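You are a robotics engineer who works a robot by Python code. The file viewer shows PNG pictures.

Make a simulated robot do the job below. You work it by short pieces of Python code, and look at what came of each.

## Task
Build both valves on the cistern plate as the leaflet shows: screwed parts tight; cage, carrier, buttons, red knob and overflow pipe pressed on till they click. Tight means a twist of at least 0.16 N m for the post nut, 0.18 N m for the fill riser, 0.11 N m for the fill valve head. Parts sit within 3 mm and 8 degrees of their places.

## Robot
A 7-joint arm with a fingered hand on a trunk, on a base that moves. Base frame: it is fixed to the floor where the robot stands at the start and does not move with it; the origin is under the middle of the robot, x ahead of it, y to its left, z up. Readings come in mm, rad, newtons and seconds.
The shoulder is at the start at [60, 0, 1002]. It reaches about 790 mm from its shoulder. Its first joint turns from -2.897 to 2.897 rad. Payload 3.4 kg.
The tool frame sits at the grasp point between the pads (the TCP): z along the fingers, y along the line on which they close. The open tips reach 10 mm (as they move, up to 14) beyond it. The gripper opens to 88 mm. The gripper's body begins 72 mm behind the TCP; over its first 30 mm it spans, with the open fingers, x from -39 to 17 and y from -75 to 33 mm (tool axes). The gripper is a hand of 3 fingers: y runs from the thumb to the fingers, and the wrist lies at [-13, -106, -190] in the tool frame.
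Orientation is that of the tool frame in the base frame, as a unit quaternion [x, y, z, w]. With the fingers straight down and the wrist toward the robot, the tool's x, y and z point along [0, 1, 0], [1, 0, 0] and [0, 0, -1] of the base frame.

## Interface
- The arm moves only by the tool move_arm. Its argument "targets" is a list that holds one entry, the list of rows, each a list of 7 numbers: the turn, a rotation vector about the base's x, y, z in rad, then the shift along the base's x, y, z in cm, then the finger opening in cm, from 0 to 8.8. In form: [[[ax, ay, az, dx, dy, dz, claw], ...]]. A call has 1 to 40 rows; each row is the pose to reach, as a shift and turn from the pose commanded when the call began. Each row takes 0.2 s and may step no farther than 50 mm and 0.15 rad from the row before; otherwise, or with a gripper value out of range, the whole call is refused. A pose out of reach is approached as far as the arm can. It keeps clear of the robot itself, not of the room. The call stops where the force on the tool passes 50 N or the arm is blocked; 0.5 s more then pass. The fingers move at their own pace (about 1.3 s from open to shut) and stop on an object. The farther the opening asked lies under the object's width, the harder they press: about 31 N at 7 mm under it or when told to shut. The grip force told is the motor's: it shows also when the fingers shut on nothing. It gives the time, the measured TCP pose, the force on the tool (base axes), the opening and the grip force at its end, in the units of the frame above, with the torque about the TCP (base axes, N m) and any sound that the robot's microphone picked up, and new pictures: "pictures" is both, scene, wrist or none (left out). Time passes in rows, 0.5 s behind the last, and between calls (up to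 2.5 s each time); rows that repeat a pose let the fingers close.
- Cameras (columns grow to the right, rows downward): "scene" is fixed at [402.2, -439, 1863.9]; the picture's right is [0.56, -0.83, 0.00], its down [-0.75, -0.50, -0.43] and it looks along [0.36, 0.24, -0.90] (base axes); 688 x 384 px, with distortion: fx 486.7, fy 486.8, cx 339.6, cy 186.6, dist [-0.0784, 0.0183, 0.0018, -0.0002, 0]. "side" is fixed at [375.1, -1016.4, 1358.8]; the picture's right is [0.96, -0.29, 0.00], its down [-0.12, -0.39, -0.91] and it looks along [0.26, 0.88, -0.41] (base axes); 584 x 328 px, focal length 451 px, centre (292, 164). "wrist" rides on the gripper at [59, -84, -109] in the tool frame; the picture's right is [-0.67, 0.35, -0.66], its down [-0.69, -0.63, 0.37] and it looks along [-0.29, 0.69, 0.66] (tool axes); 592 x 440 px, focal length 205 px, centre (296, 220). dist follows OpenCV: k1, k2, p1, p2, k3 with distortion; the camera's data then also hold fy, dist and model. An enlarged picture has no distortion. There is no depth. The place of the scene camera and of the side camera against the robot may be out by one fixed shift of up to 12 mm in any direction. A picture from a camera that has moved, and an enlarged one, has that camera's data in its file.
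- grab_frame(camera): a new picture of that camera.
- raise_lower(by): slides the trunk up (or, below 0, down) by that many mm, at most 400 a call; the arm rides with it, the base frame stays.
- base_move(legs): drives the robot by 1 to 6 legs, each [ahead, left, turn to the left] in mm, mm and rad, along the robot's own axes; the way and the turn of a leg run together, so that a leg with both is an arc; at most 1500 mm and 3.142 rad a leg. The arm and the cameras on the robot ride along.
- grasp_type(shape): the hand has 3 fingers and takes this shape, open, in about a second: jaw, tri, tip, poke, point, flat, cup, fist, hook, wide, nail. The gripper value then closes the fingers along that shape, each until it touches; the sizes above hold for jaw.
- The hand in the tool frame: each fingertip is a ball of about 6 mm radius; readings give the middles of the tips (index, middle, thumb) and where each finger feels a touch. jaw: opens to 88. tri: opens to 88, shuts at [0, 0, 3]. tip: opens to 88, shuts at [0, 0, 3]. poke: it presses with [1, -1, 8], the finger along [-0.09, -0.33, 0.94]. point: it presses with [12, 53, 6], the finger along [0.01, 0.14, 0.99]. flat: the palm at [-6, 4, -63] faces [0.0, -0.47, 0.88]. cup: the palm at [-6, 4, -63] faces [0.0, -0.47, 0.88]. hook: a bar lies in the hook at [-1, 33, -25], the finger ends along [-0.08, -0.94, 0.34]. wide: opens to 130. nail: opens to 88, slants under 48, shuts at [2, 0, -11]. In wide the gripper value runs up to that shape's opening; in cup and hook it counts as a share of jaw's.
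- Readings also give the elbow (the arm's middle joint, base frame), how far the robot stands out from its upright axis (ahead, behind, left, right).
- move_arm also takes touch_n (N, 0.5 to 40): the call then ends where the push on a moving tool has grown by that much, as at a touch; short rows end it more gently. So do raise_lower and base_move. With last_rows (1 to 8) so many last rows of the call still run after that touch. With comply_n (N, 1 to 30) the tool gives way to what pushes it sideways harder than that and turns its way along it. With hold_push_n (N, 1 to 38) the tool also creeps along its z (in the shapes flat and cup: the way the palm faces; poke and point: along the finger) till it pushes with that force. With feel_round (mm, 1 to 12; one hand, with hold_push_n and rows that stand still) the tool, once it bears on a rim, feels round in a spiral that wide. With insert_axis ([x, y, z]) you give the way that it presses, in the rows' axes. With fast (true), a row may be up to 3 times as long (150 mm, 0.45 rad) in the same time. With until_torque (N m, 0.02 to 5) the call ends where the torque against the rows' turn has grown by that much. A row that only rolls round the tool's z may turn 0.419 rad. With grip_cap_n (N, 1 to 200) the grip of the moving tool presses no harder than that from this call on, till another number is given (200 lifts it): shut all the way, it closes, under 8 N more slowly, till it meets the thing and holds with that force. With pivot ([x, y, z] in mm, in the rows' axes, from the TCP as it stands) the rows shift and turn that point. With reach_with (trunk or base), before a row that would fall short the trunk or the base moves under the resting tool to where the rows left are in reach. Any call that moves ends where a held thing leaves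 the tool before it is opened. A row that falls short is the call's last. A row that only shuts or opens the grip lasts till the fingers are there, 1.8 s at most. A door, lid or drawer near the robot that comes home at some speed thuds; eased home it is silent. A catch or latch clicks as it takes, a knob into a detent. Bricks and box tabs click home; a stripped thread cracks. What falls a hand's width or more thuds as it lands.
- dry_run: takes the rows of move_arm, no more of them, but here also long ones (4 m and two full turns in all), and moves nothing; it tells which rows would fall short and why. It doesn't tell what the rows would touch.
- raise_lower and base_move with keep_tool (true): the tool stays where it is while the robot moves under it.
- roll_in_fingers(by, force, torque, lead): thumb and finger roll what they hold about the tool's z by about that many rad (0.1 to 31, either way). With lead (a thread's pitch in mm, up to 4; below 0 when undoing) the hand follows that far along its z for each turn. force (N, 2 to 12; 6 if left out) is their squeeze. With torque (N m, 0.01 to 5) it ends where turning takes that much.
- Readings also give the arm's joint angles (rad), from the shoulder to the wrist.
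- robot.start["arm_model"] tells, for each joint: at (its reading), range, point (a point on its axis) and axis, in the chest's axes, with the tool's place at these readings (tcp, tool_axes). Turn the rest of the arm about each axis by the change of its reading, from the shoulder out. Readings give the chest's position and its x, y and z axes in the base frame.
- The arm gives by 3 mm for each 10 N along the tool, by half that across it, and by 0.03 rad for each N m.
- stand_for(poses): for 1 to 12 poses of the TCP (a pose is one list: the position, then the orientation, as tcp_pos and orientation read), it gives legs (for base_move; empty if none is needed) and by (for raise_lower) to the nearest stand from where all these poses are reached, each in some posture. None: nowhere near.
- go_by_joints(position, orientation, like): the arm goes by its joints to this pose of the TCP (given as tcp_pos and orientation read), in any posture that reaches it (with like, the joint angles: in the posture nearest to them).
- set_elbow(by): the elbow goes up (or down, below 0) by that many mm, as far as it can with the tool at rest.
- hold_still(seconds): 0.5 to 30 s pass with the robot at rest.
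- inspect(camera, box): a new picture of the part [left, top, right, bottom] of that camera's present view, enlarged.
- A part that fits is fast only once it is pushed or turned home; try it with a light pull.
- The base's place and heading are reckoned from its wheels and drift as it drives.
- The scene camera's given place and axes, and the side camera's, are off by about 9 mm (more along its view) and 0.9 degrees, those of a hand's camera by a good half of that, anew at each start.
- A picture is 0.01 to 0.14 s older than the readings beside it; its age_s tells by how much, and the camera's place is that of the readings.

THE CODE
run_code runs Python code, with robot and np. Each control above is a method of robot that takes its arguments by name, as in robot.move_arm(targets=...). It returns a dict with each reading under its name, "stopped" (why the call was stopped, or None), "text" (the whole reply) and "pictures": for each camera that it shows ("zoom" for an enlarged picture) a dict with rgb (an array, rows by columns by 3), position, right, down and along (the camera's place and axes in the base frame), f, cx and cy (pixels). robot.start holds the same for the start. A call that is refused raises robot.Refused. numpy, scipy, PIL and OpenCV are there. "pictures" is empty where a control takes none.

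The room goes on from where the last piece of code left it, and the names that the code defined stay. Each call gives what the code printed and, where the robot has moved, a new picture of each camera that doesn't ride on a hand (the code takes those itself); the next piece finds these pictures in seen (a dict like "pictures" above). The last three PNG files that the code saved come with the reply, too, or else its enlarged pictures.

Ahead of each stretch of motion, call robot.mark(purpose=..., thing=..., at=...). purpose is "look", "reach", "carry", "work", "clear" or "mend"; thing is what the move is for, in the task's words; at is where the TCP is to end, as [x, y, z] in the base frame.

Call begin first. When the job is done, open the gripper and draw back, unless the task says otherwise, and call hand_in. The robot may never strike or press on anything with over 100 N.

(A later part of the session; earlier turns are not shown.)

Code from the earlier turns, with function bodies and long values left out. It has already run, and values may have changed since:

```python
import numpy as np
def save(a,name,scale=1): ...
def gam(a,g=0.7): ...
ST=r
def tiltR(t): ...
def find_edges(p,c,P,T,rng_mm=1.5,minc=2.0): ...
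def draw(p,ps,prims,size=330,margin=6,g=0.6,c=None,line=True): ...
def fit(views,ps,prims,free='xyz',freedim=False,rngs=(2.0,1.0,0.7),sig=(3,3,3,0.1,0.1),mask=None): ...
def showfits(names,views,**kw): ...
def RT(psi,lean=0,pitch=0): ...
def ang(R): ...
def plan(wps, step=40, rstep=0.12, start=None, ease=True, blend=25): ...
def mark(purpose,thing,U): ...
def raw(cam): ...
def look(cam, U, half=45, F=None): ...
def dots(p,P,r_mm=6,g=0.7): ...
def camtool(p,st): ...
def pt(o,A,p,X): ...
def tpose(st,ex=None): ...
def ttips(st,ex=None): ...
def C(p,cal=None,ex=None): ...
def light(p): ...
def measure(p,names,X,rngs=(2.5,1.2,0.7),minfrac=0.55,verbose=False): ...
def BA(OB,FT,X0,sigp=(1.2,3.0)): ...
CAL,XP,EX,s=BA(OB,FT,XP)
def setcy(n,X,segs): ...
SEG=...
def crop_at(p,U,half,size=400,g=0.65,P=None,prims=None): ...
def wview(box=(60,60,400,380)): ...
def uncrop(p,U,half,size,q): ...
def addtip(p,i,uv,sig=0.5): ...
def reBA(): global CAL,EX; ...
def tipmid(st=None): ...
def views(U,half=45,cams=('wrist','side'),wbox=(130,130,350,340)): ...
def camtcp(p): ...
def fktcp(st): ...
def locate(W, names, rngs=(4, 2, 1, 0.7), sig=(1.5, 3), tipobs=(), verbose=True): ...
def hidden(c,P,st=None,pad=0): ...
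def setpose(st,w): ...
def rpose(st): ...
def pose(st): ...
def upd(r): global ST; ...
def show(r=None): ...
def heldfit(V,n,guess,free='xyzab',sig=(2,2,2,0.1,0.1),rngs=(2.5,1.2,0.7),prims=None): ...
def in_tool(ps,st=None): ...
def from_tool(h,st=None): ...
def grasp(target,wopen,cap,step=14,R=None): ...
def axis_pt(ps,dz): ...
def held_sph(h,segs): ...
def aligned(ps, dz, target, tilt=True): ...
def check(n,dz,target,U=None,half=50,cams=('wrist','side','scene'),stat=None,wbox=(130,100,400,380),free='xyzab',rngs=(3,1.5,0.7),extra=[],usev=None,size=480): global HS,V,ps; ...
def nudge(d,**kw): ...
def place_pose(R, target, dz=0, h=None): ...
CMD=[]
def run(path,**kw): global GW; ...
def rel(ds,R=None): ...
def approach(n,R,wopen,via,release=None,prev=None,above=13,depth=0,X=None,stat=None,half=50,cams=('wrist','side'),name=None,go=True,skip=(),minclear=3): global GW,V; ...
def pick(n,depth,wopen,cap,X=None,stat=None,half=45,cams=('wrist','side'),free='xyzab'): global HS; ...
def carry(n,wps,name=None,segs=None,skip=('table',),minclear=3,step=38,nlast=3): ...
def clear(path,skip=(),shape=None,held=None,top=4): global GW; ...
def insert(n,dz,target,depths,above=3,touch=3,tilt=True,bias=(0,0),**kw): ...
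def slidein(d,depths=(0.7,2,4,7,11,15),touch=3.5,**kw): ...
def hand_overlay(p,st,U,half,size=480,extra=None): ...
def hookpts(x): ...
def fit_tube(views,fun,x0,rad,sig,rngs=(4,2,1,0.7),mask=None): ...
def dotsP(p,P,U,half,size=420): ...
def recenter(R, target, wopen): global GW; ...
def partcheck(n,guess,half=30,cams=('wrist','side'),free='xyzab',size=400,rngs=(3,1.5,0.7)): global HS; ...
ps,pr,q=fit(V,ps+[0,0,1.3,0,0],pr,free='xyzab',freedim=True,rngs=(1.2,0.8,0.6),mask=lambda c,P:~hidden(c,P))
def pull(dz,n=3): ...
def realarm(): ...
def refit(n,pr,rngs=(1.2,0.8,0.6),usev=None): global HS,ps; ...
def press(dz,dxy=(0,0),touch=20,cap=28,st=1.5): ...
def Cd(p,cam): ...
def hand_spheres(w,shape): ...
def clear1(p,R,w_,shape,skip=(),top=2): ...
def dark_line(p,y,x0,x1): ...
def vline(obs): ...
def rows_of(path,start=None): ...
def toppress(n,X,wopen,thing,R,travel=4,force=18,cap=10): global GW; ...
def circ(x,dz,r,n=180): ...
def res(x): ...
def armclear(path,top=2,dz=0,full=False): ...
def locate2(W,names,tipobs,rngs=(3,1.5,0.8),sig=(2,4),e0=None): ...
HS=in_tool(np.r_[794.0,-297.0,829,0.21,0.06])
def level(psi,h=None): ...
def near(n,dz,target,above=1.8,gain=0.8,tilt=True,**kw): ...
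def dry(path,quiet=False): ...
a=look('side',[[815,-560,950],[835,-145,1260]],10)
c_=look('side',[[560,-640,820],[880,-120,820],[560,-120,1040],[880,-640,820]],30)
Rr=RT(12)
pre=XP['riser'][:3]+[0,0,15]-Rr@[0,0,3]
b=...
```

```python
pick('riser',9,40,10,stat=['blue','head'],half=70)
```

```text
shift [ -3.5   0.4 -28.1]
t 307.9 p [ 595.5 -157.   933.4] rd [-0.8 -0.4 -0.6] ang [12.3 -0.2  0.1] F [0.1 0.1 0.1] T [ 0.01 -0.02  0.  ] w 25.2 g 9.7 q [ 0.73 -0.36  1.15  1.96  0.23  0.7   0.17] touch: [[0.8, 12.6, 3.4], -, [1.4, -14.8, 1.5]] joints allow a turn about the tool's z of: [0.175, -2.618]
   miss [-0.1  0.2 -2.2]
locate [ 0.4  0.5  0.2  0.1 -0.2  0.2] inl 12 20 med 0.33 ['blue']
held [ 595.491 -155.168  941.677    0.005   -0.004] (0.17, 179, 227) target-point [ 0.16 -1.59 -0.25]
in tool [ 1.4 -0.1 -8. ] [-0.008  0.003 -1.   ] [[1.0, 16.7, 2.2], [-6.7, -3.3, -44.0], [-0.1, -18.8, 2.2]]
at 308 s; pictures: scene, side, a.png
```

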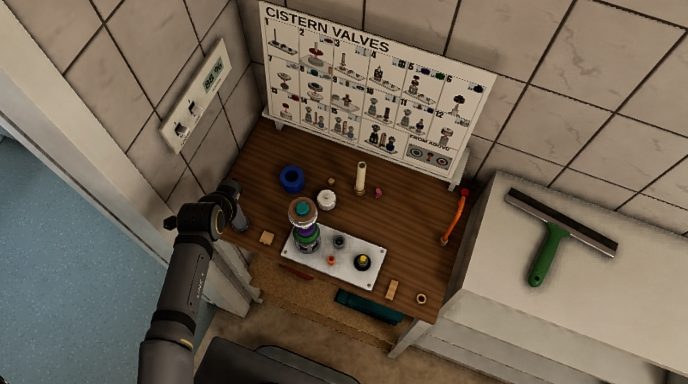

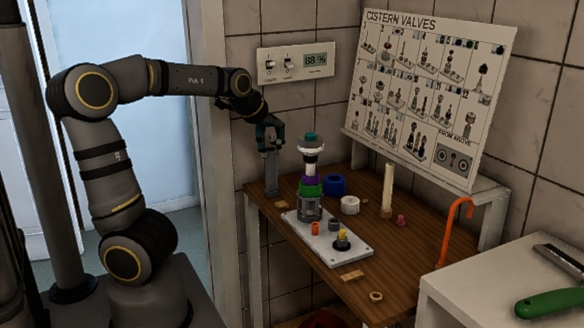

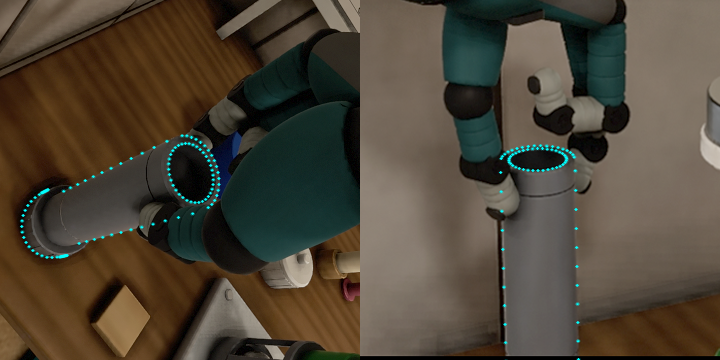

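```python
p,R=pose(ST); STUB=XP['stub'][:3]
Rf=level(22); endp=place_pose(Rf,[STUB[0],STUB[1],880],-121); print(endp)
opts=[[(p+[0,0,30],R),([560,-215,975],level(20)),([528,-270,978],level(22)),([528,-360,985],level(22)),([570,-425,998],Rf),(endp,Rf)],
      [(p+[0,0,30],R),([560,-215,975],level(20)),([522,-270,985],level(22)),([522,-360,995],level(22)),([570,-425,1000],Rf),(endp,Rf)],
      [(p+[0,0,30],R),([560,-215,975],level(25)),([530,-270,985],level(30)),([530,-370,995],level(30)),([570,-435,1000],level(26)),(endp,Rf)],
      [(p+[0,0,30],R),([560,-215,975],level(25)),([524,-270,985],level(30)),([524,-375,995],level(30)),([565,-440,1000],level(26)),(endp,Rf)]]
for wps in opts:
    pa=plan(wps,blend=18,step=38); print(clear(pa[:-3],held=held_sph(HS,SEG['riser']),top=4,skip=('table',)),len(pa),clear(pa,top=2)); dry(pa)
```

```text
[ 611.87052833 -445.66822665  992.96487422]
[(14.7, 'carrier', 'mid', 5), (16.6, 'chrome', 'mid', 5), (26.1, 'sockR', 'held', 8), (30.8, 'teal', 'mid', 5)] 12 [(14.7, 'carrier', 'mid', 5), (16.6, 'chrome', 'mid', 5)]
dry: every row is in reach
[(22.4, 'carrier', 'mid', 6), (22.5, 'chrome', 'mid', 6), (32.1, 'sockR', 'held', 9), (32.1, 'wallL', 'cam', 0)] 13 [(22.4, 'carrier', 'mid', 6), (22.5, 'chrome', 'mid', 6)]
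dry: every row is in reach
[(14.3, 'chrome', 'mid', 6), (14.7, 'carrier', 'mid', 6), (28.3, 'teal', 'mid', 6), (32.1, 'wallL', 'cam', 0)] 13 [(14.3, 'chrome', 'mid', 6), (14.7, 'carrier', 'mid', 6)]
dry: every row is in reach
[(20.3, 'carrier', 'mid', 6), (20.3, 'chrome', 'mid', 6), (32.2, 'wallL', 'cam', 0), (34.3, 'teal', 'mid', 6)] 13 [(20.3, 'carrier', 'mid', 6), (20.3, 'chrome', 'mid', 6)]
dry: every row is in reach
at 308 s; pictures: scene, side
```

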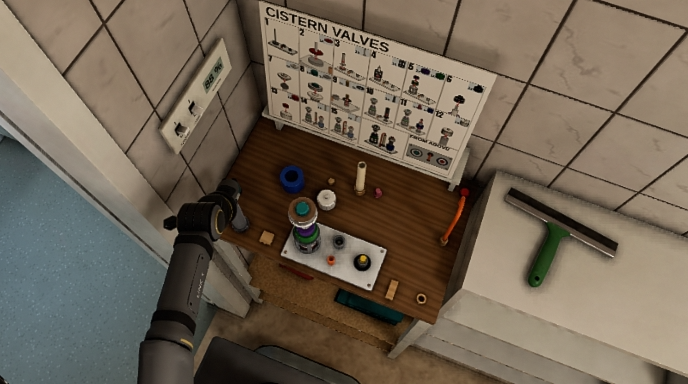

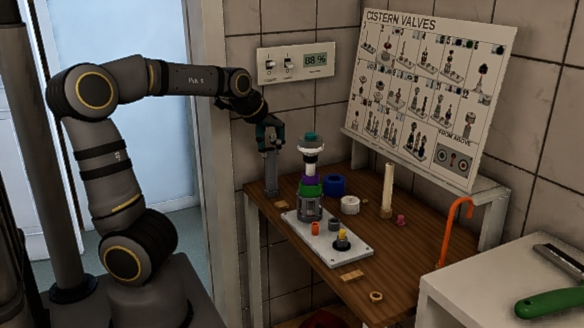

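```python
carry('riser',opts[1],name='fill riser',step=30)
check('riser',-121,[STUB[0],STUB[1],880],U=[STUB[0],STUB[1],915],half=100,stat=['sockO','sockR','over','pink','washer','stub'],wbox=(60,60,400,380),extra=['yellow','stub'])
```

```text
[(22.3, 'carrier', 'mid', 7), (22.5, 'chrome', 'mid', 7), (31.9, 'sockR', 'held', 11), (32.0, 'wallL', 'cam', 0)] 15 [(22.3, 'carrier', 'mid', 7), (22.5, 'chrome', 'mid', 7)]
t 312.9 p [ 612.6 -447.3  994.7] rd [ 0.3 -0.3 -0.6] ang [21.8 -0.5 -0.1] F [ 0.5 -0.1 -0.1] T [ 0.    0.02 -0.03] w 21.7 g 10.0 q [-0.91 -0.45 -1.01  1.83 -0.08  0.97 -0.52] touch: [[0.3, 13.0, 3.8], -, [2.0, -14.9, 2.2]] joints allow a turn about the tool's z of: [2.618, -1.571]
   miss [ 0.7 -1.6  1.7]
locate [ 0.1  0.5 -0.9  0.9 -0.1  0.8] inl 449 550 med 0.17 ['over', 'pink', 'sockO', 'sockR', 'stub', 'washer']
held [ 611.861 -444.65  1002.502    0.022    0.013] (0.12, 252, 275) target-point [ 2.02  1.8  -1.54]
at 313 s; pictures: scene, side, a.png
```

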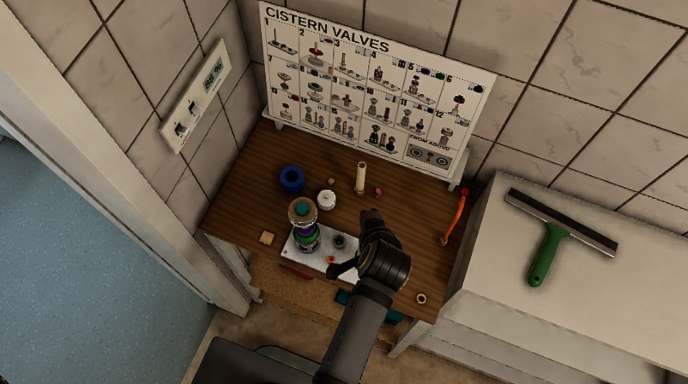

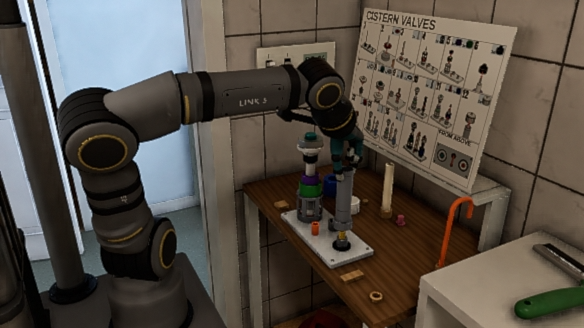

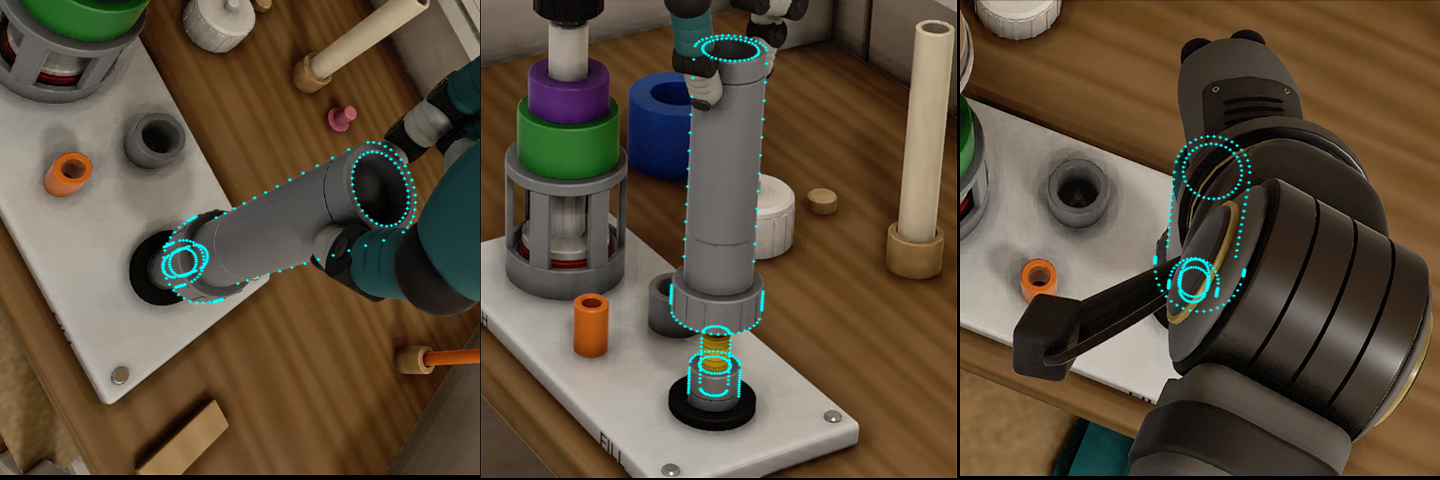

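```python
mark('carry','fill riser',[STUB[0],STUB[1],STUB[2]+113-8])
kw=dict(U=[STUB[0],STUB[1],900],half=95,stat=['sockO','sockR','over','pink','washer'],wbox=(60,60,400,380),cams=('wrist','side'),size=600)
near('riser',-121,STUB,above=2.5,gain=0.85,**kw)
```

```text
t 314.5 p [ 610.4 -444.7  969.7] rd [-0.  -0.5 -0.7] ang [21.9 -0.2 -1.8] F [-0.4  1.7 -0.5] T [-0.02  0.01  0.  ] w 21.5 g 9.8 q [-0.88 -0.49 -1.01  1.94 -0.09  0.87 -0.53] touch: [[-0.1, 14.0, 4.5], -, [1.4, -14.7, 2.1]] joints allow a turn about the tool's z of: [2.967, -1.745]
   miss [-1.5  2.4  0.3]
locate [-0.1 -0.  -1.   1.2  1.2 -1.5] inl 428 495 med 0.19 ['over', 'pink', 'sockO', 'sockR', 'washer']
held [ 609.194 -442.952  977.385   -0.008   -0.   ] (0.12, 237, 271) target-point [ 1.02 -1.42 -2.7 ]
at 314 s; pictures: scene, side, a.png
```

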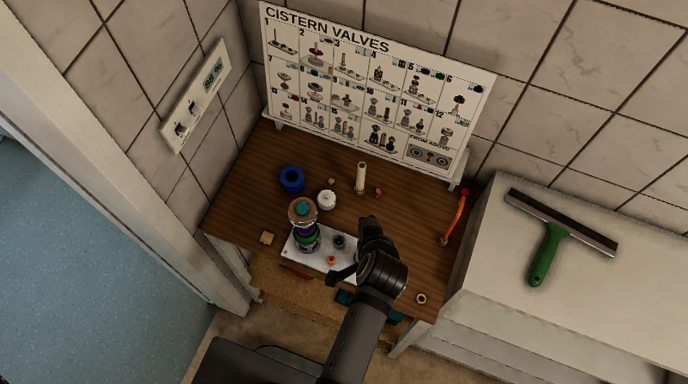

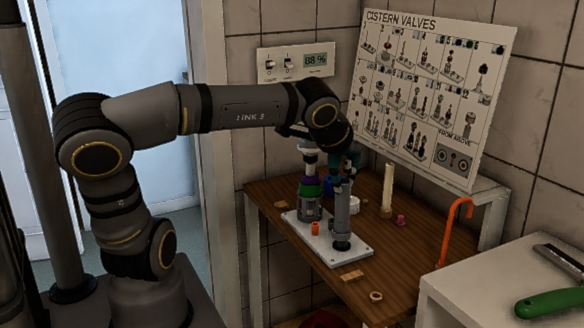

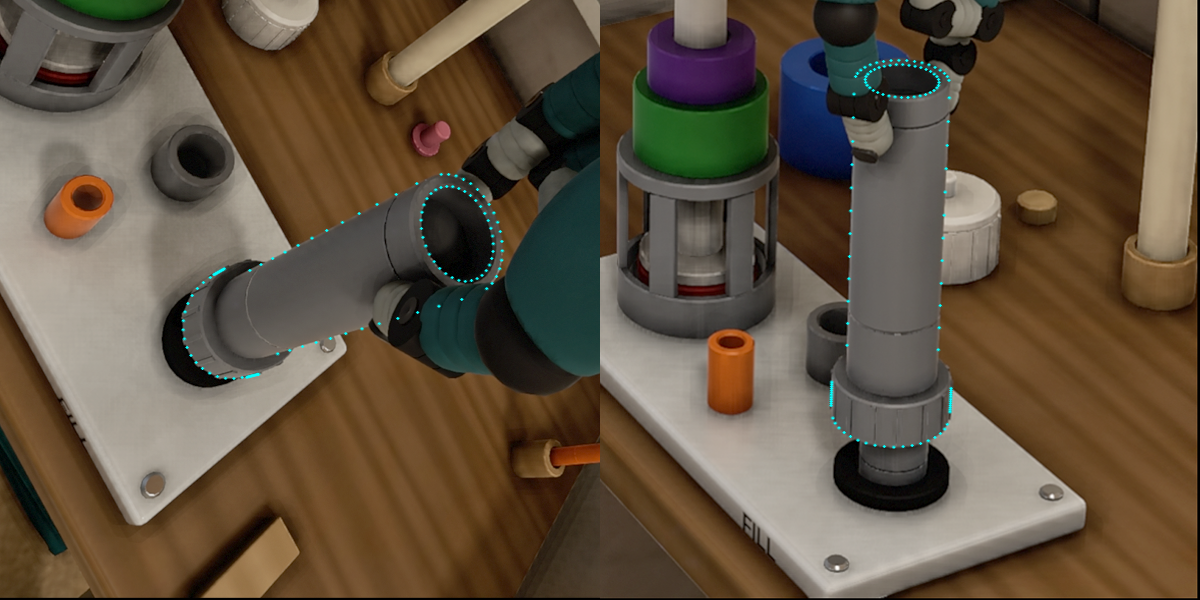

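```python
d=(STUB-axis_pt(ps,-121))[:2]
r=insert('riser',-121,STUB,depths=(0,1.5,3,5,7,9,11,13),above=1.5,touch=3,bias=-0.15*d)
print(r['stopped'])
check('riser',-121,STUB,**kw)
```

```text
t 315.8 p [ 612.5 -446.9  966.5] rd [1.5 0.8 0.3] ang [21.9 -0.2 -1.2] F [-0.7 -0.2  1.8] T [0.   0.02 0.01] w 21.2 g 10.6 q [-0.91 -0.47 -1.03  1.93 -0.08  0.87 -0.54] touch: [[0.3, 13.3, 3.8], -, [-0.3, -15.4, 1.9]] joints allow a turn about the tool's z of: [2.793, -1.745] stopped in row 4: the force on the tool changed by as much as was asked; the commanded pose now lies on the row's line, as far along as the tool got
   miss [ 0.3 -0.9 12.6]
stopped in row 4: the force on the tool changed by as much as was asked; the commanded pose now lies on the row's line, as far along as the tool got
locate [ 0.7  0.9 -0.2  0.5 -1.  -1.3] inl 422 497 med 0.17 ['over', 'pink', 'sockO', 'sockR', 'washer']
held [ 612.502 -445.022  975.392    0.       0.011] (0.14, 222, 264) target-point [-1.25  1.97 -0.71]
at 316 s; pictures: scene, side, a.png
```

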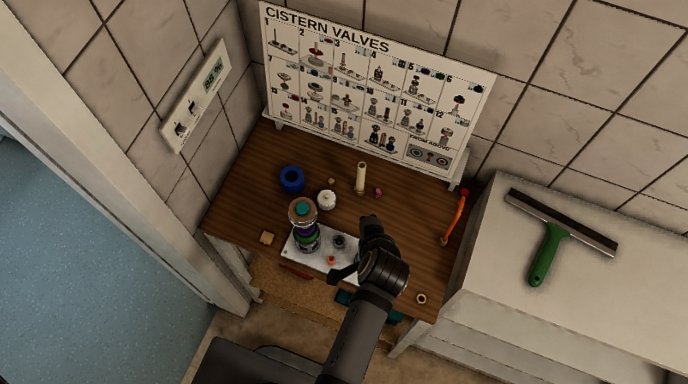

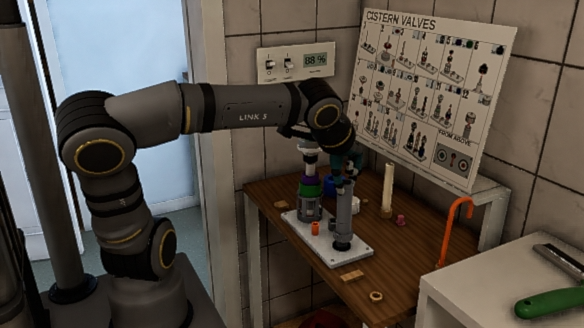

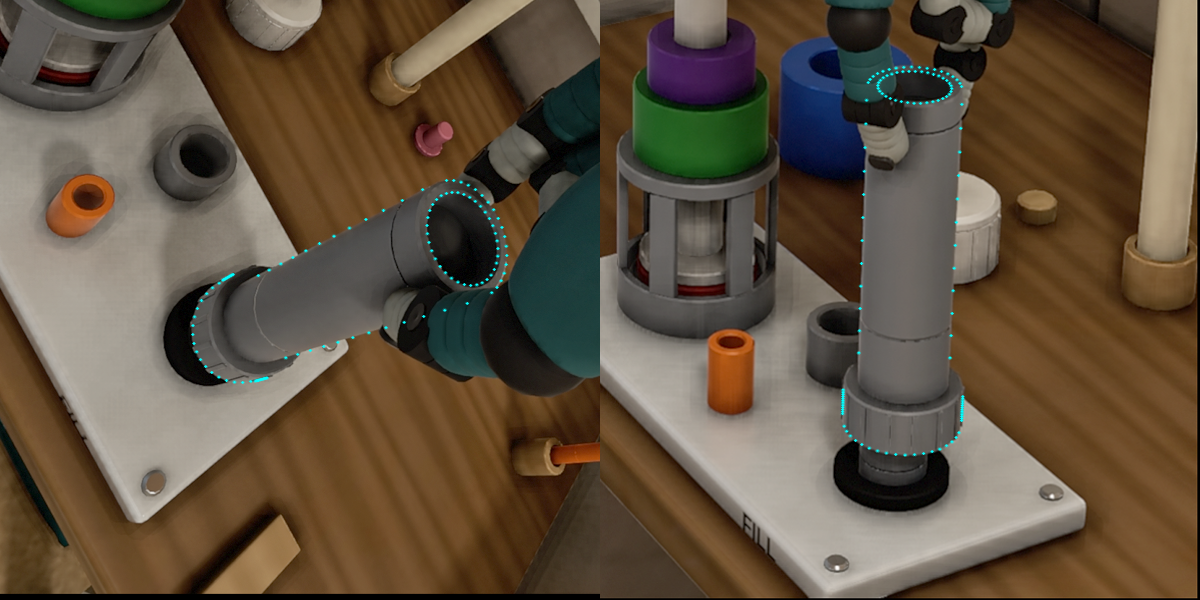

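```python
Ms=[]
for st0,rows,kw_,r_ in CMD:
    if 'asked' not in r_ or 'P' not in r_: continue
    m=r_['P']-r_['asked']; mv=r_['asked']-pose(st0)[0]
    Ms.append((r_['clock'],m,mv,bool(r_['stopped']),st0['clock']))
A_=[(a[1][:2],b[1][:2],np.linalg.norm(b[2])) for a,b in zip(Ms[:-1],Ms[1:]) if b[4]==a[0] and np.abs(a[1][:2]).max()<6 and np.abs(b[1][:2]).max()<6]
for lo,hi in [(0,12),(12,40),(40,999)]:
    x=np.concatenate([a[0] for a in A_ if lo<=a[2]<hi]); y=np.concatenate([a[1] for a in A_ if lo<=a[2]<hi]); print(lo,hi,len(x),'slope',round((x@y)/(x@x),2),'sd',y.std().round(2),(y-(x@y)/(x@x)*x).std().round(2))
for m in Ms[-14:]: print(round(m[0],1),m[1].round(1),m[2].round(1),m[3])
print(ST['text'])
```

```text
0 12 42 slope -0.19 sd 0.93 0.89
12 40 50 slope -0.52 sd 1.39 1.14
40 999 34 slope -0.71 sd 1.23 0.92
287.8 [-0.4 -2.   1.4] [  0.   -0.6 -17.5] True
289.4 [ 0.1 -0.3  0. ] [0. 0. 0.] False
291.6 [-0.1  0.8 -2.2] [ -27.6 -142.3   18. ] False
294.3 [-1.  -1.2  0.8] [  1.6  -0.2 -15.5] False
296.1 [-0.6  1.   0.2] [ 26.9 144.   43.1] False
297.0 [1.2 0.2 0.8] [ 0.3 -1.4 -8.7] False
299.4 [0.8 0.2 3.1] [ -1.1  -0.6 -16.5] True
301.0 [-0.  -0.4 -0.1] [0. 0. 0.] False
302.9 [ -59.8 -190.4   -6.5] [-17.6 289.8  88.6] False
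305.1 [ 3.4 -0.9  4.3] [ 59.8 190.4   9.5] False
307.9 [-0.1  0.2 -2.2] [ -3.5   0.4 -28.1] False
312.9 [ 0.7 -1.6  1.7] [  16.4 -288.6   59.6] False
314.5 [-1.5  2.4  0.3] [ -0.7   0.1 -25.3] False
315.8 [ 0.3 -0.9 12.6] [  1.8  -1.2 -15.7] True
clock: 315.8
tcp_pos: [690.8, -314.2, 966.8]
orientation: [0.475, 0.88, 0.01, 0.006]
ft_force: [-0.7, -0.3, 1.8]
wrist_torque: [0.0, 0.02, 0.01]
width: 21.2
grasp_force: 10.6
shape: tip
fingertips: [[0.5, 17.3, 4.2], [-6.9, -1.2, -48.9], [-0.8, -19.0, 2.2]]
touch: [[0.3, 13.3, 3.8], -, [-0.3, -15.4, 1.9]]
joint angles: [-0.906, -0.468, -1.035, 1.93, -0.075, 0.871, -0.541]
elbow: [297.7, -426.7, 1153.0]
joints allow a turn about the tool's z of: [2.793, -1.745]
trunk travel left (down, up): [-386.0, 204.0]
robot x, y, heading: [258.5, -337.2, 0.209]
stands out: [467.0, 277.0, 268.0, 273.0]
chest position: [255.8, -333.6, 912.7]
chest axes: [[0.9777, 0.2098, 0.0007], [-0.2098, 0.9777, -0.0002], [-0.0007, 0.0001, 1.0]]
stopped in row 4: the force on the tool changed by as much as was asked; the commanded pose now lies on the row's line, as far along as the tool got
at 316 s; pictures: none, as the robot has not moved
```

```python
d=np.array([-1.1,1.6,0])
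r=run(rel([d*0.5+[0,0,1.0],d+[0,0,1.0]]+[d+[0,0,-z] for z in (0,1.2,2.5,4,6,8,10,12,14)]),touch_n=3.5)
check('riser',-121,STUB,**kw)
```

```text
t 317.5 p [ 611.7 -444.8  966. ] rd [1.1 0.7 0.4] ang [21.8 -0.2 -1.2] F [-0.6  0.3  1.4] T [0.   0.   0.04] w 21.4 g 10.5 q [-0.89 -0.47 -1.02  1.94 -0.08  0.87 -0.54] touch: [[-0.3, 13.5, 3.2], -, [-0.7, -15.0, 1.8]] joints allow a turn about the tool's z of: [2.967, -1.745] stopped in row 6: the force on the tool changed by as much as was asked; the commanded pose now lies on the row's line, as far along as the tool got
   miss [ 0.3  0.5 13.5]
locate [-0.   0.3  0.5  0.6 -0.2  0.7] inl 435 496 med 0.18 ['over', 'pink', 'sockO', 'sockR', 'washer']
held [ 610.534 -443.089  975.568   -0.014    0.026] (0.14, 233, 263) target-point [-0.95  1.89 -0.93]
at 317 s; pictures: scene, side, a.png
```

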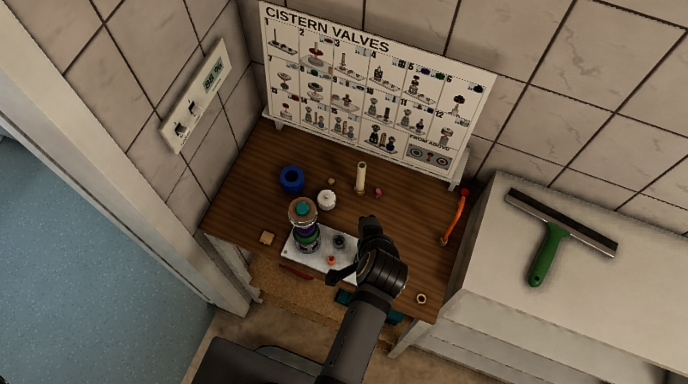

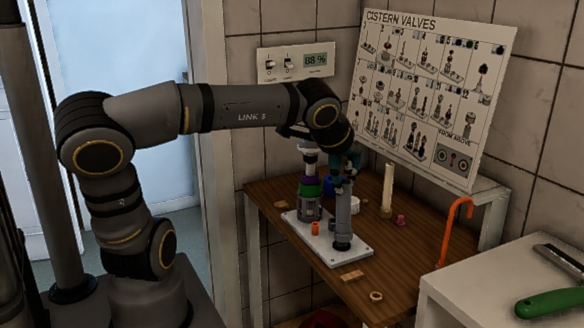

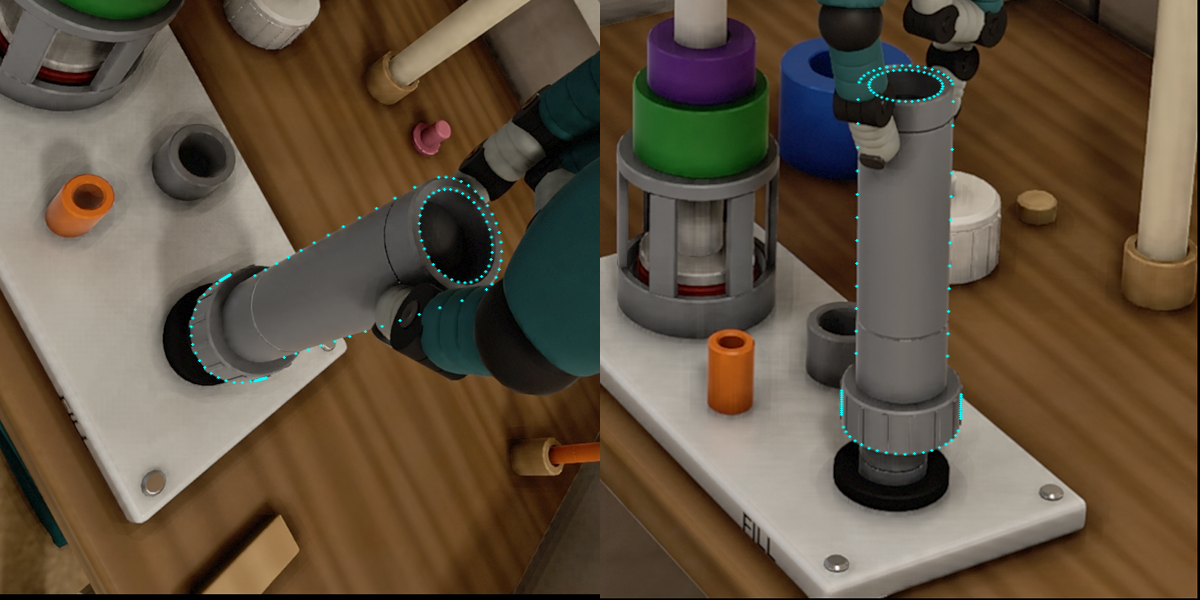

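```python
r=run(rel([(0.1,-0.2,1.5),(0.2,-0.4,3.0)]))
check('riser',-121,STUB,**kw)
```

```text
t 318.1 p [ 612.2 -446.1  969.2] rd [-1.4  1.1 -0.6] ang [21.9 -0.2 -1.3] F [-0.4  0.9  1.2] T [-0.02 -0.01 -0.05] w 21.4 g 9.7 q [-0.89 -0.48 -1.02  1.93 -0.08  0.88 -0.54] touch: [[0.3, 13.6, 2.0], -, [-0.1, -15.2, 2.1]] joints allow a turn about the tool's z of: [2.793, -1.745]
   miss [ 0.3 -0.9  0.1]
locate [-0.9  0.8 -1.   2.1 -0.2 -0.2] inl 418 495 med 0.16 ['over', 'pink', 'sockO', 'sockR', 'washer']
held [ 610.217 -444.051  976.895   -0.008    0.012] (0.14, 224, 267) target-point [ 0.06  1.18 -2.22]
at 318 s; pictures: scene, side, a.png
```

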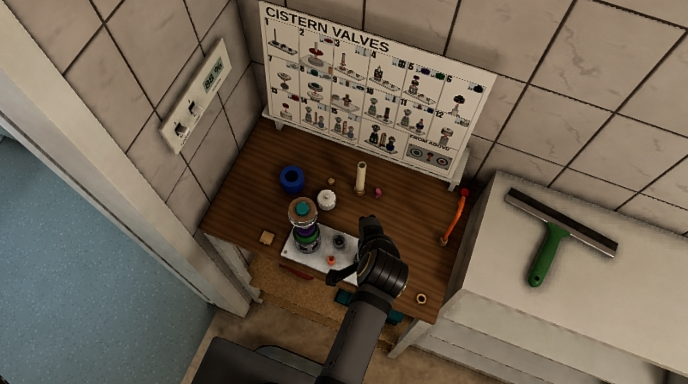

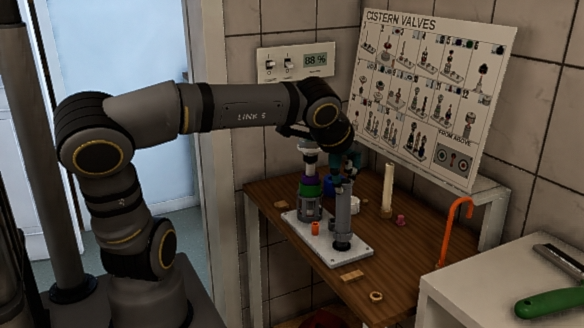

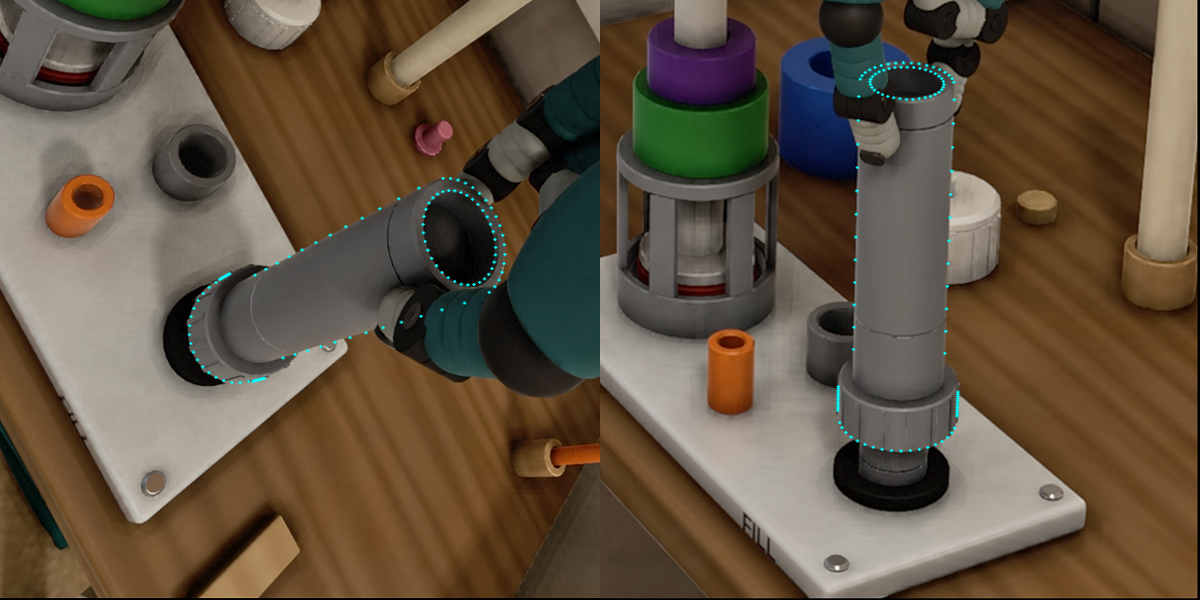

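```python
d=np.array([0.1,0.8,0])
r=run(rel([d*0.7,d+[0,0,-0.6]]+[d+[0,0,-z] for z in (1.8,3,4.5,6,8,10,12,14,16)]),touch_n=3.5)
check('riser',-121,STUB,**kw)
```

```text
t 320.8 p [ 613.1 -446.2  956.8] rd [-1.2  1.6 -0.2] ang [21.8 -0.1 -1.1] F [ 2.1 -1.9 -0.3] T [-0.04  0.02  0.02] w 21.3 g 9.8 q [-0.9  -0.47 -1.03  1.96 -0.08  0.84 -0.55] touch: [[0.0, 13.6, 3.7], -, [0.4, -14.7, 2.1]] joints allow a turn about the tool's z of: [2.967, -1.745] stopped in row 11: the force on the tool changed by as much as was asked; the commanded pose now lies on the row's line, as far along as the tool got
   miss [ 0.8 -0.9  3.7]
locate [-0.8  1.  -0.1  0.3 -1.2 -0.1] inl 417 496 med 0.18 ['over', 'pink', 'sockO', 'sockR', 'washer']
held [ 611.637 -443.991  965.214    0.004    0.005] (0.14, 237, 269) target-point [0.08 0.2  9.47]
at 321 s; pictures: scene, side, a.png
```

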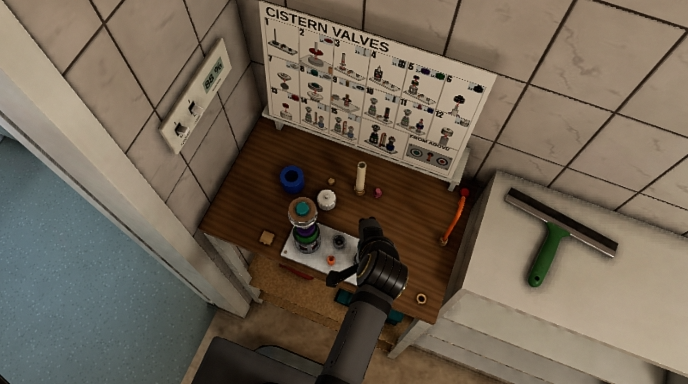

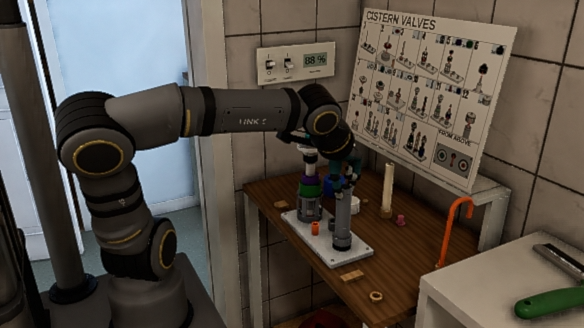

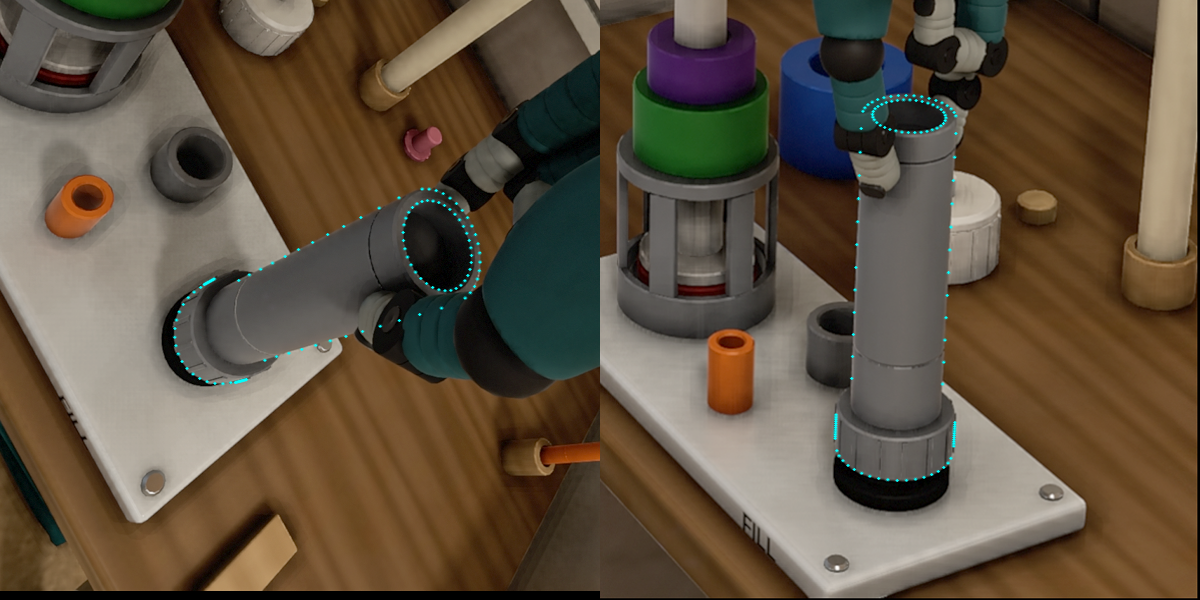

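```python
print(HS)
mark('work','fill riser',pose(ST)[0]+[0,0,-7])
r=upd(robot.roll_in_fingers(by=17,force=10,torque=0.27,lead=2.0)); GW=ST['width']; print(r['text'][-400:])
partcheck('riser',np.r_[STUB[:2],961.],half=95,size=500); print(ps)
```

```text
(array([ 1.30602382,  0.0375791 , -8.49201294]), array([ 0.00027869,  0.0268287 , -0.99964001]))
t 380.0 p [ 597.8 -450.2  953.1] rd [-1.5 -0.7  0.5] ang [-103.4    1.     0.9] F [-2.1 -0.8  0.4] T [0.02 0.01 0.05] w 32.1 g 0.1 q [-0.13  0.07 -0.05  1.7  -0.6   1.58  1.95] touch: [-, -, [3.5, -20.0, 3.0]] fingers rolled: 17.0 strokes: 25
0, 3.0]]
joint angles: [-0.127, 0.066, -0.054, 1.698, -0.599, 1.583, 1.948]
elbow: [361.0, -305.3, 1169.4]
trunk travel left (down, up): [-386.0, 204.0]
robot x, y, heading: [258.5, -337.2, 0.209]
stands out: [511.0, 277.0, 269.0, 273.0]
chest position: [256.0, -333.1, 912.8]
chest axes: [[0.9777, 0.2099, 0.0004], [-0.2098, 0.9777, -0.0008], [-0.0005, 0.0007, 1.0]]
fingers rolled: 17.0
strokes: 25
locate [-0.2 -0.4  0.4 -0.5 15.5  0.2] inl 229 312 med 0.15 ['sockO', 'sockR', 'stub', 'washer']
held [ 610.067 -446.12   960.103   -0.014   -0.016] (0.15, 149, 198) target-point [1.16 1.75 0.9 ]
[ 610.06713264 -446.119895    960.10341056   -0.0141922    -0.01598491]
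at 380 s; pictures: scene, side, a.png
```

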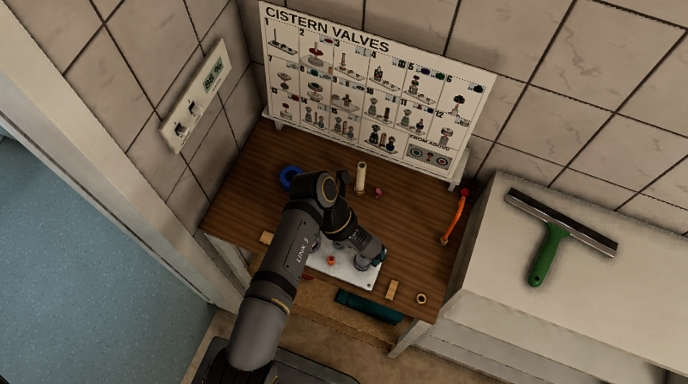

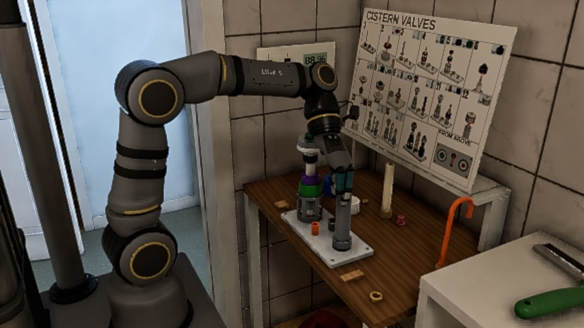

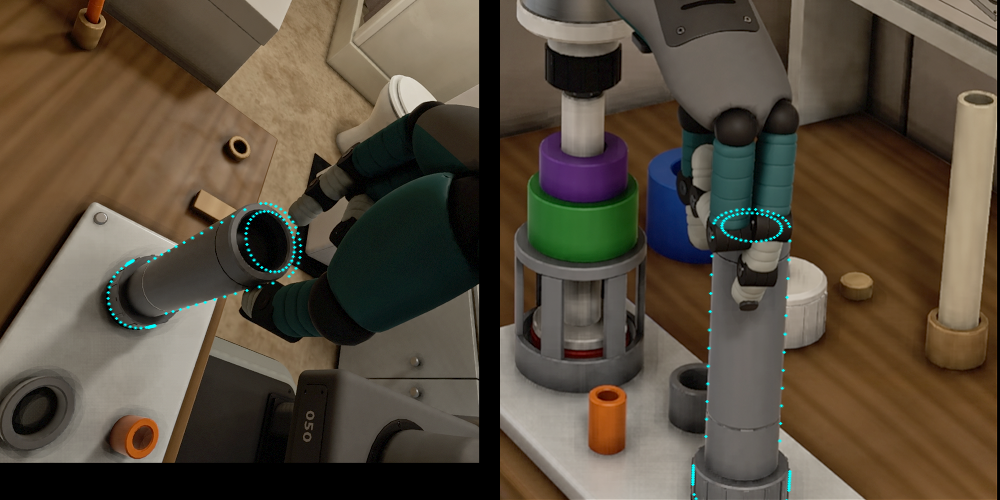

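```python
print(r['text']); print(r.keys())
print(clear1(*pose(ST),ST['width'],'tip',top=4), realarm())
Vv=[look('side',[612,-400,930],130),look('scene',[612,-400,930],130)]
save(np.hstack([crop_at(v,[612,-400,930],130,750) for v in Vv]),'a.png')
save(crop_at(look('side',[611,-444,850],40),[611,-444,850],40,700),'b.png')
```

```text
clock: 380.0
tcp_pos: [674.4, -322.6, 953.6]
orientation: [1.0, -0.016, 0.009, -0.005]
ft_force: [0.4, 2.3, 0.6]
mean force: [-1.94, -1.19, 0.36]
wrist_torque: [0.02, 0.01, 0.05]
width: 32.1
grasp_force: 0.1
shape: tip
fingertips: [[-0.4, 21.5, 2.9], [-7.9, -2.8, -39.1], [-0.4, -24.0, 2.6]]
touch: [-, -, [3.5, -20.0, 3.0]]
joint angles: [-0.127, 0.066, -0.054, 1.698, -0.599, 1.583, 1.948]
elbow: [361.0, -305.3, 1169.4]
trunk travel left (down, up): [-386.0, 204.0]
robot x, y, heading: [258.5, -337.2, 0.209]
stands out: [511.0, 277.0, 269.0, 273.0]
chest position: [256.0, -333.1, 912.8]
chest axes: [[0.9777, 0.2099, 0.0004], [-0.2098, 0.9777, -0.0008], [-0.0005, 0.0007, 1.0]]
fingers rolled: 17.0
strokes: 25
dict_keys(['stopped', 'text', 'clock', 'tcp_pos', 'orientation', 'ft_force', 'mean force', 'wrist_torque', 'width', 'grasp_force', 'shape', 'fingertips', 'touch', 'joint angles', 'elbow', 'trunk travel left (down, up)', 'robot x, y, heading', 'stands out', 'chest position', 'chest axes', 'fingers rolled', 'strokes', 'pictures', 'P', 'R'])
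[(42.0, 'chrome', 'wrist'), (45.9, 'teal', 'wrist'), (51.1, 'carrier', 'wrist'), (72.8, 'nut', 'wrist')] (array([ 296., -372., 1171.]), array([ 606., -346., 1145.]), [(81, 'teal', 0), (90, 'chrome', 0)])
at 380 s; pictures: a.png, b.png
```

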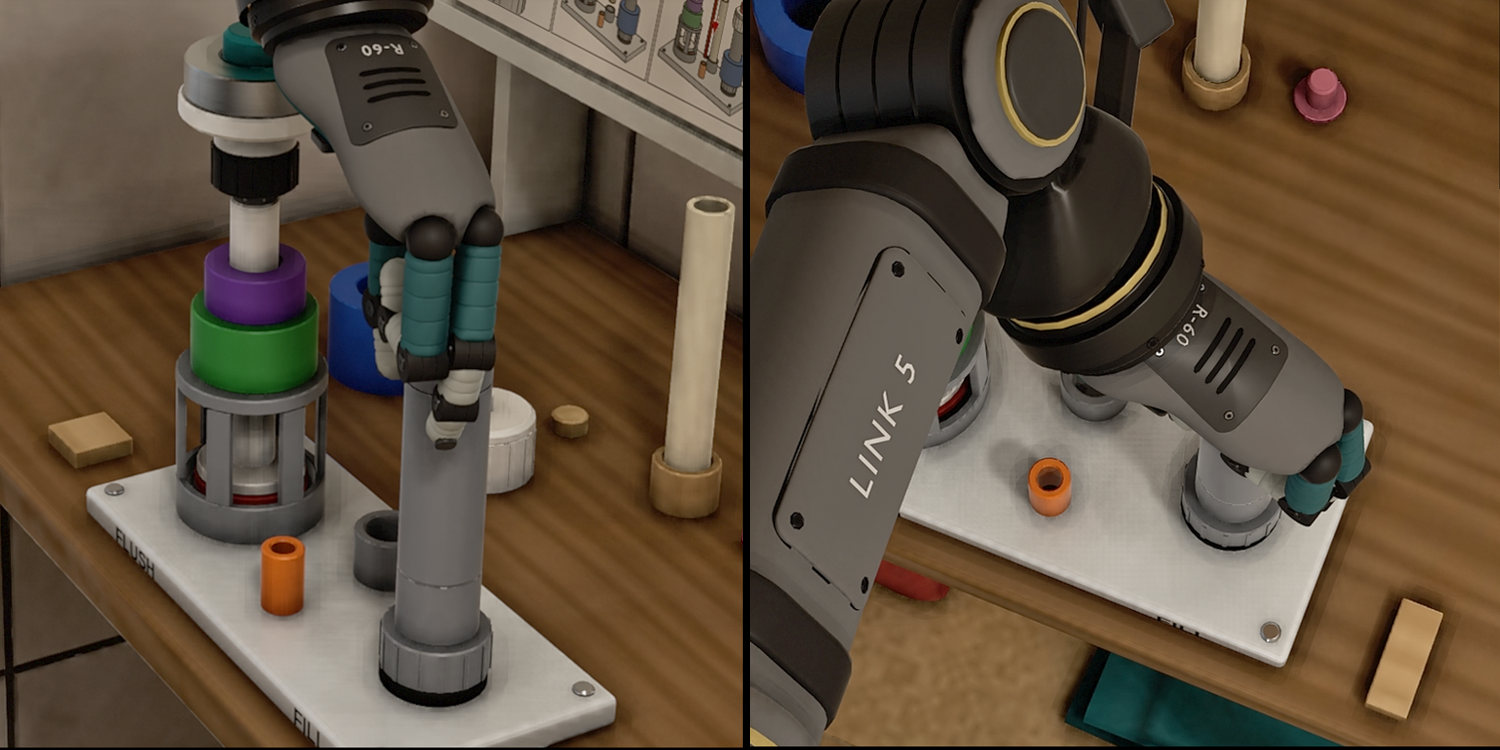

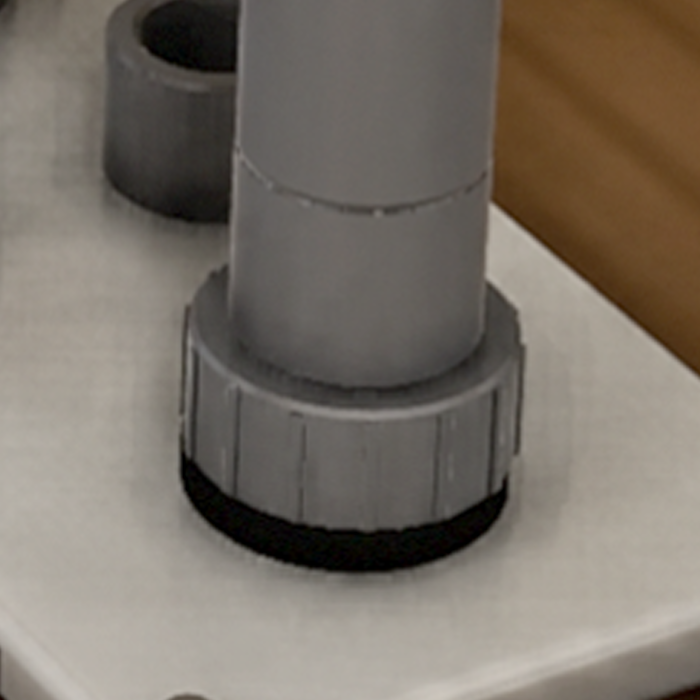

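```python
p,R=pose(ST); ctr=np.r_[STUB[:2],953.0]
mark('mend','fill riser',ctr)
pa=[(p+(ctr-p)*0.15,R,46),(p+(ctr-p)*0.5,R,52)]; GW=52
pa+=plan([(ctr,RT(-85),54),(ctr,RT(-30),54),(ctr,RT(28),44)],start=(pa[-1][0],R),step=10,rstep=0.14,blend=0)
print(len(pa),clear(pa,top=3),armclear(pa)); 
if dry(pa):
    run(pa)
    partcheck('riser',np.r_[STUB[:2],960.],half=110,size=600); print(ps)
```

```text
21 [(22.4, 'teal', 'cam', 8), (31.1, 'chrome', 'cam', 7), (35.1, 'carrier', 'cam', 8)] ([(80, 'teal', 3), (88, 'chrome', 3)], array([-0.92, -0.43, -1.1 ,  1.93,  0.03,  0.9 , -0.73]), 'elbow', array([ 213., -471., 1156.]), np.float64(0.0))
dry: every row is in reach
t 384.6 p [ 608.4 -446.3  953.4] rd [ 0.7 -0.1  0.5] ang [28.  -0.2 -0.2] F [ 1.  -0.1  0. ] T [-0.01  0.    0.  ] w 44.5 g 0.2 q [-0.82 -0.37 -1.05  1.94  0.14  0.9  -0.82] joints allow a turn about the tool's z of: [2.967, -1.745]
   miss [-2.8 -1.9  0.4]
locate [0.4 0.  0.3 2.9 1.7 1.7] inl 528 707 med 0.21 ['blue', 'head', 'over', 'pink', 'post', 'sockO', 'sockR', 'stub', 'washer']
held [ 611.561 -444.643  959.638    0.007   -0.002] (0.19, 245, 296) target-point [-0.33  0.27  0.36]
[ 611.56140537 -444.64287746  959.63771622    0.00664999   -0.00225794]
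at 385 s; pictures: scene, side, a.png
```

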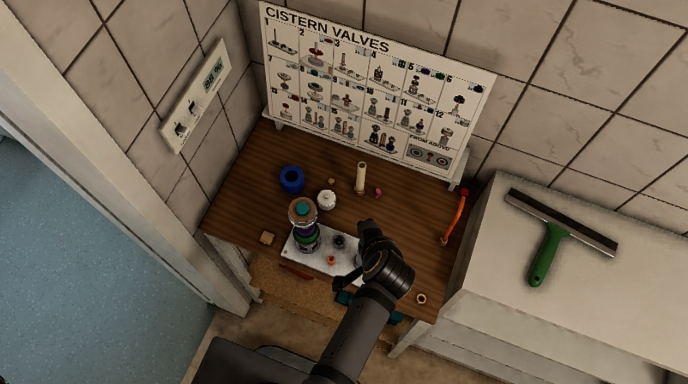

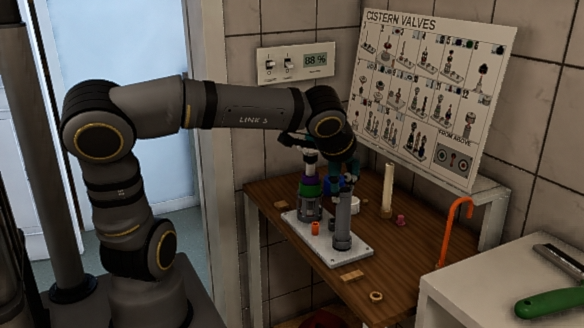

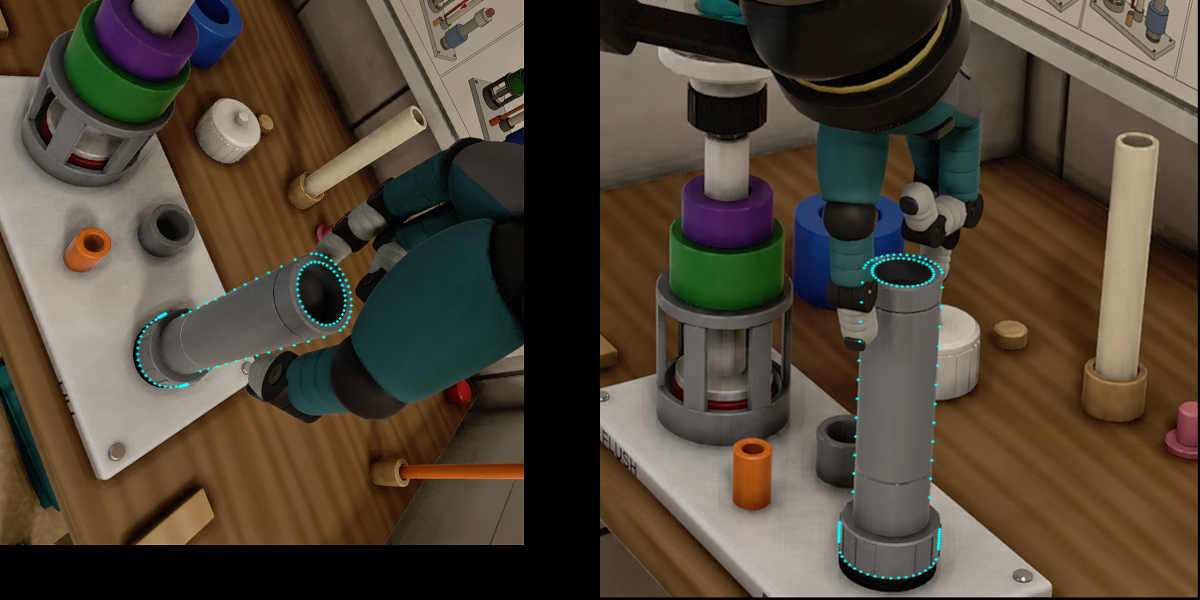

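```python
mark('work','fill riser',ctr)
B0=crop_at(look('side',[611,-444,850],32),[611,-444,850],32,600)
grasp(np.r_[STUB[:2],949.0]+[-0.4,-0.4,0],40,26,step=3)
partcheck('riser',np.r_[STUB[:2],959.6],half=50,size=500); print(HS,ST['fingertips'])
```

```text
shift [ 2.5  1.8 -1.4]
t 387.8 p [ 611.5 -445.7  952.4] rd [-0.6  1.1 -1.6] ang [27.9 -0.1 -0.1] F [-0.  -0.1 -0.2] T [-0.01 -0.01  0.01] w 21.2 g 25.6 q [-0.83 -0.36 -1.06  1.94  0.15  0.89 -0.82] touch: [[-0.5, 15.6, 3.2], -, [-0.1, -14.1, 2.3]] joints allow a turn about the tool's z of: [2.967, -1.745]
   miss [ 0.5 -1.1  0.4]
locate [-0.3  0.7 -1.3  1.4  0.8  1.4] inl 534 707 med 0.2 ['blue', 'head', 'over', 'pink', 'post', 'sockO', 'sockR', 'stub', 'washer']
held [ 611.53  -444.563  959.512    0.006   -0.002] (0.13, 192, 199) target-point [-0.3   0.19  0.09]
(array([ 0.19913514,  0.45404182, -8.43773295]), array([-0.0050349 ,  0.00587545, -0.99997006])) [[-0.7, 17.2, 2.5], [-6.8, -3.3, -47.8], [-0.4, -16.8, 1.6]]
at 388 s; pictures: scene, side, a.png
```

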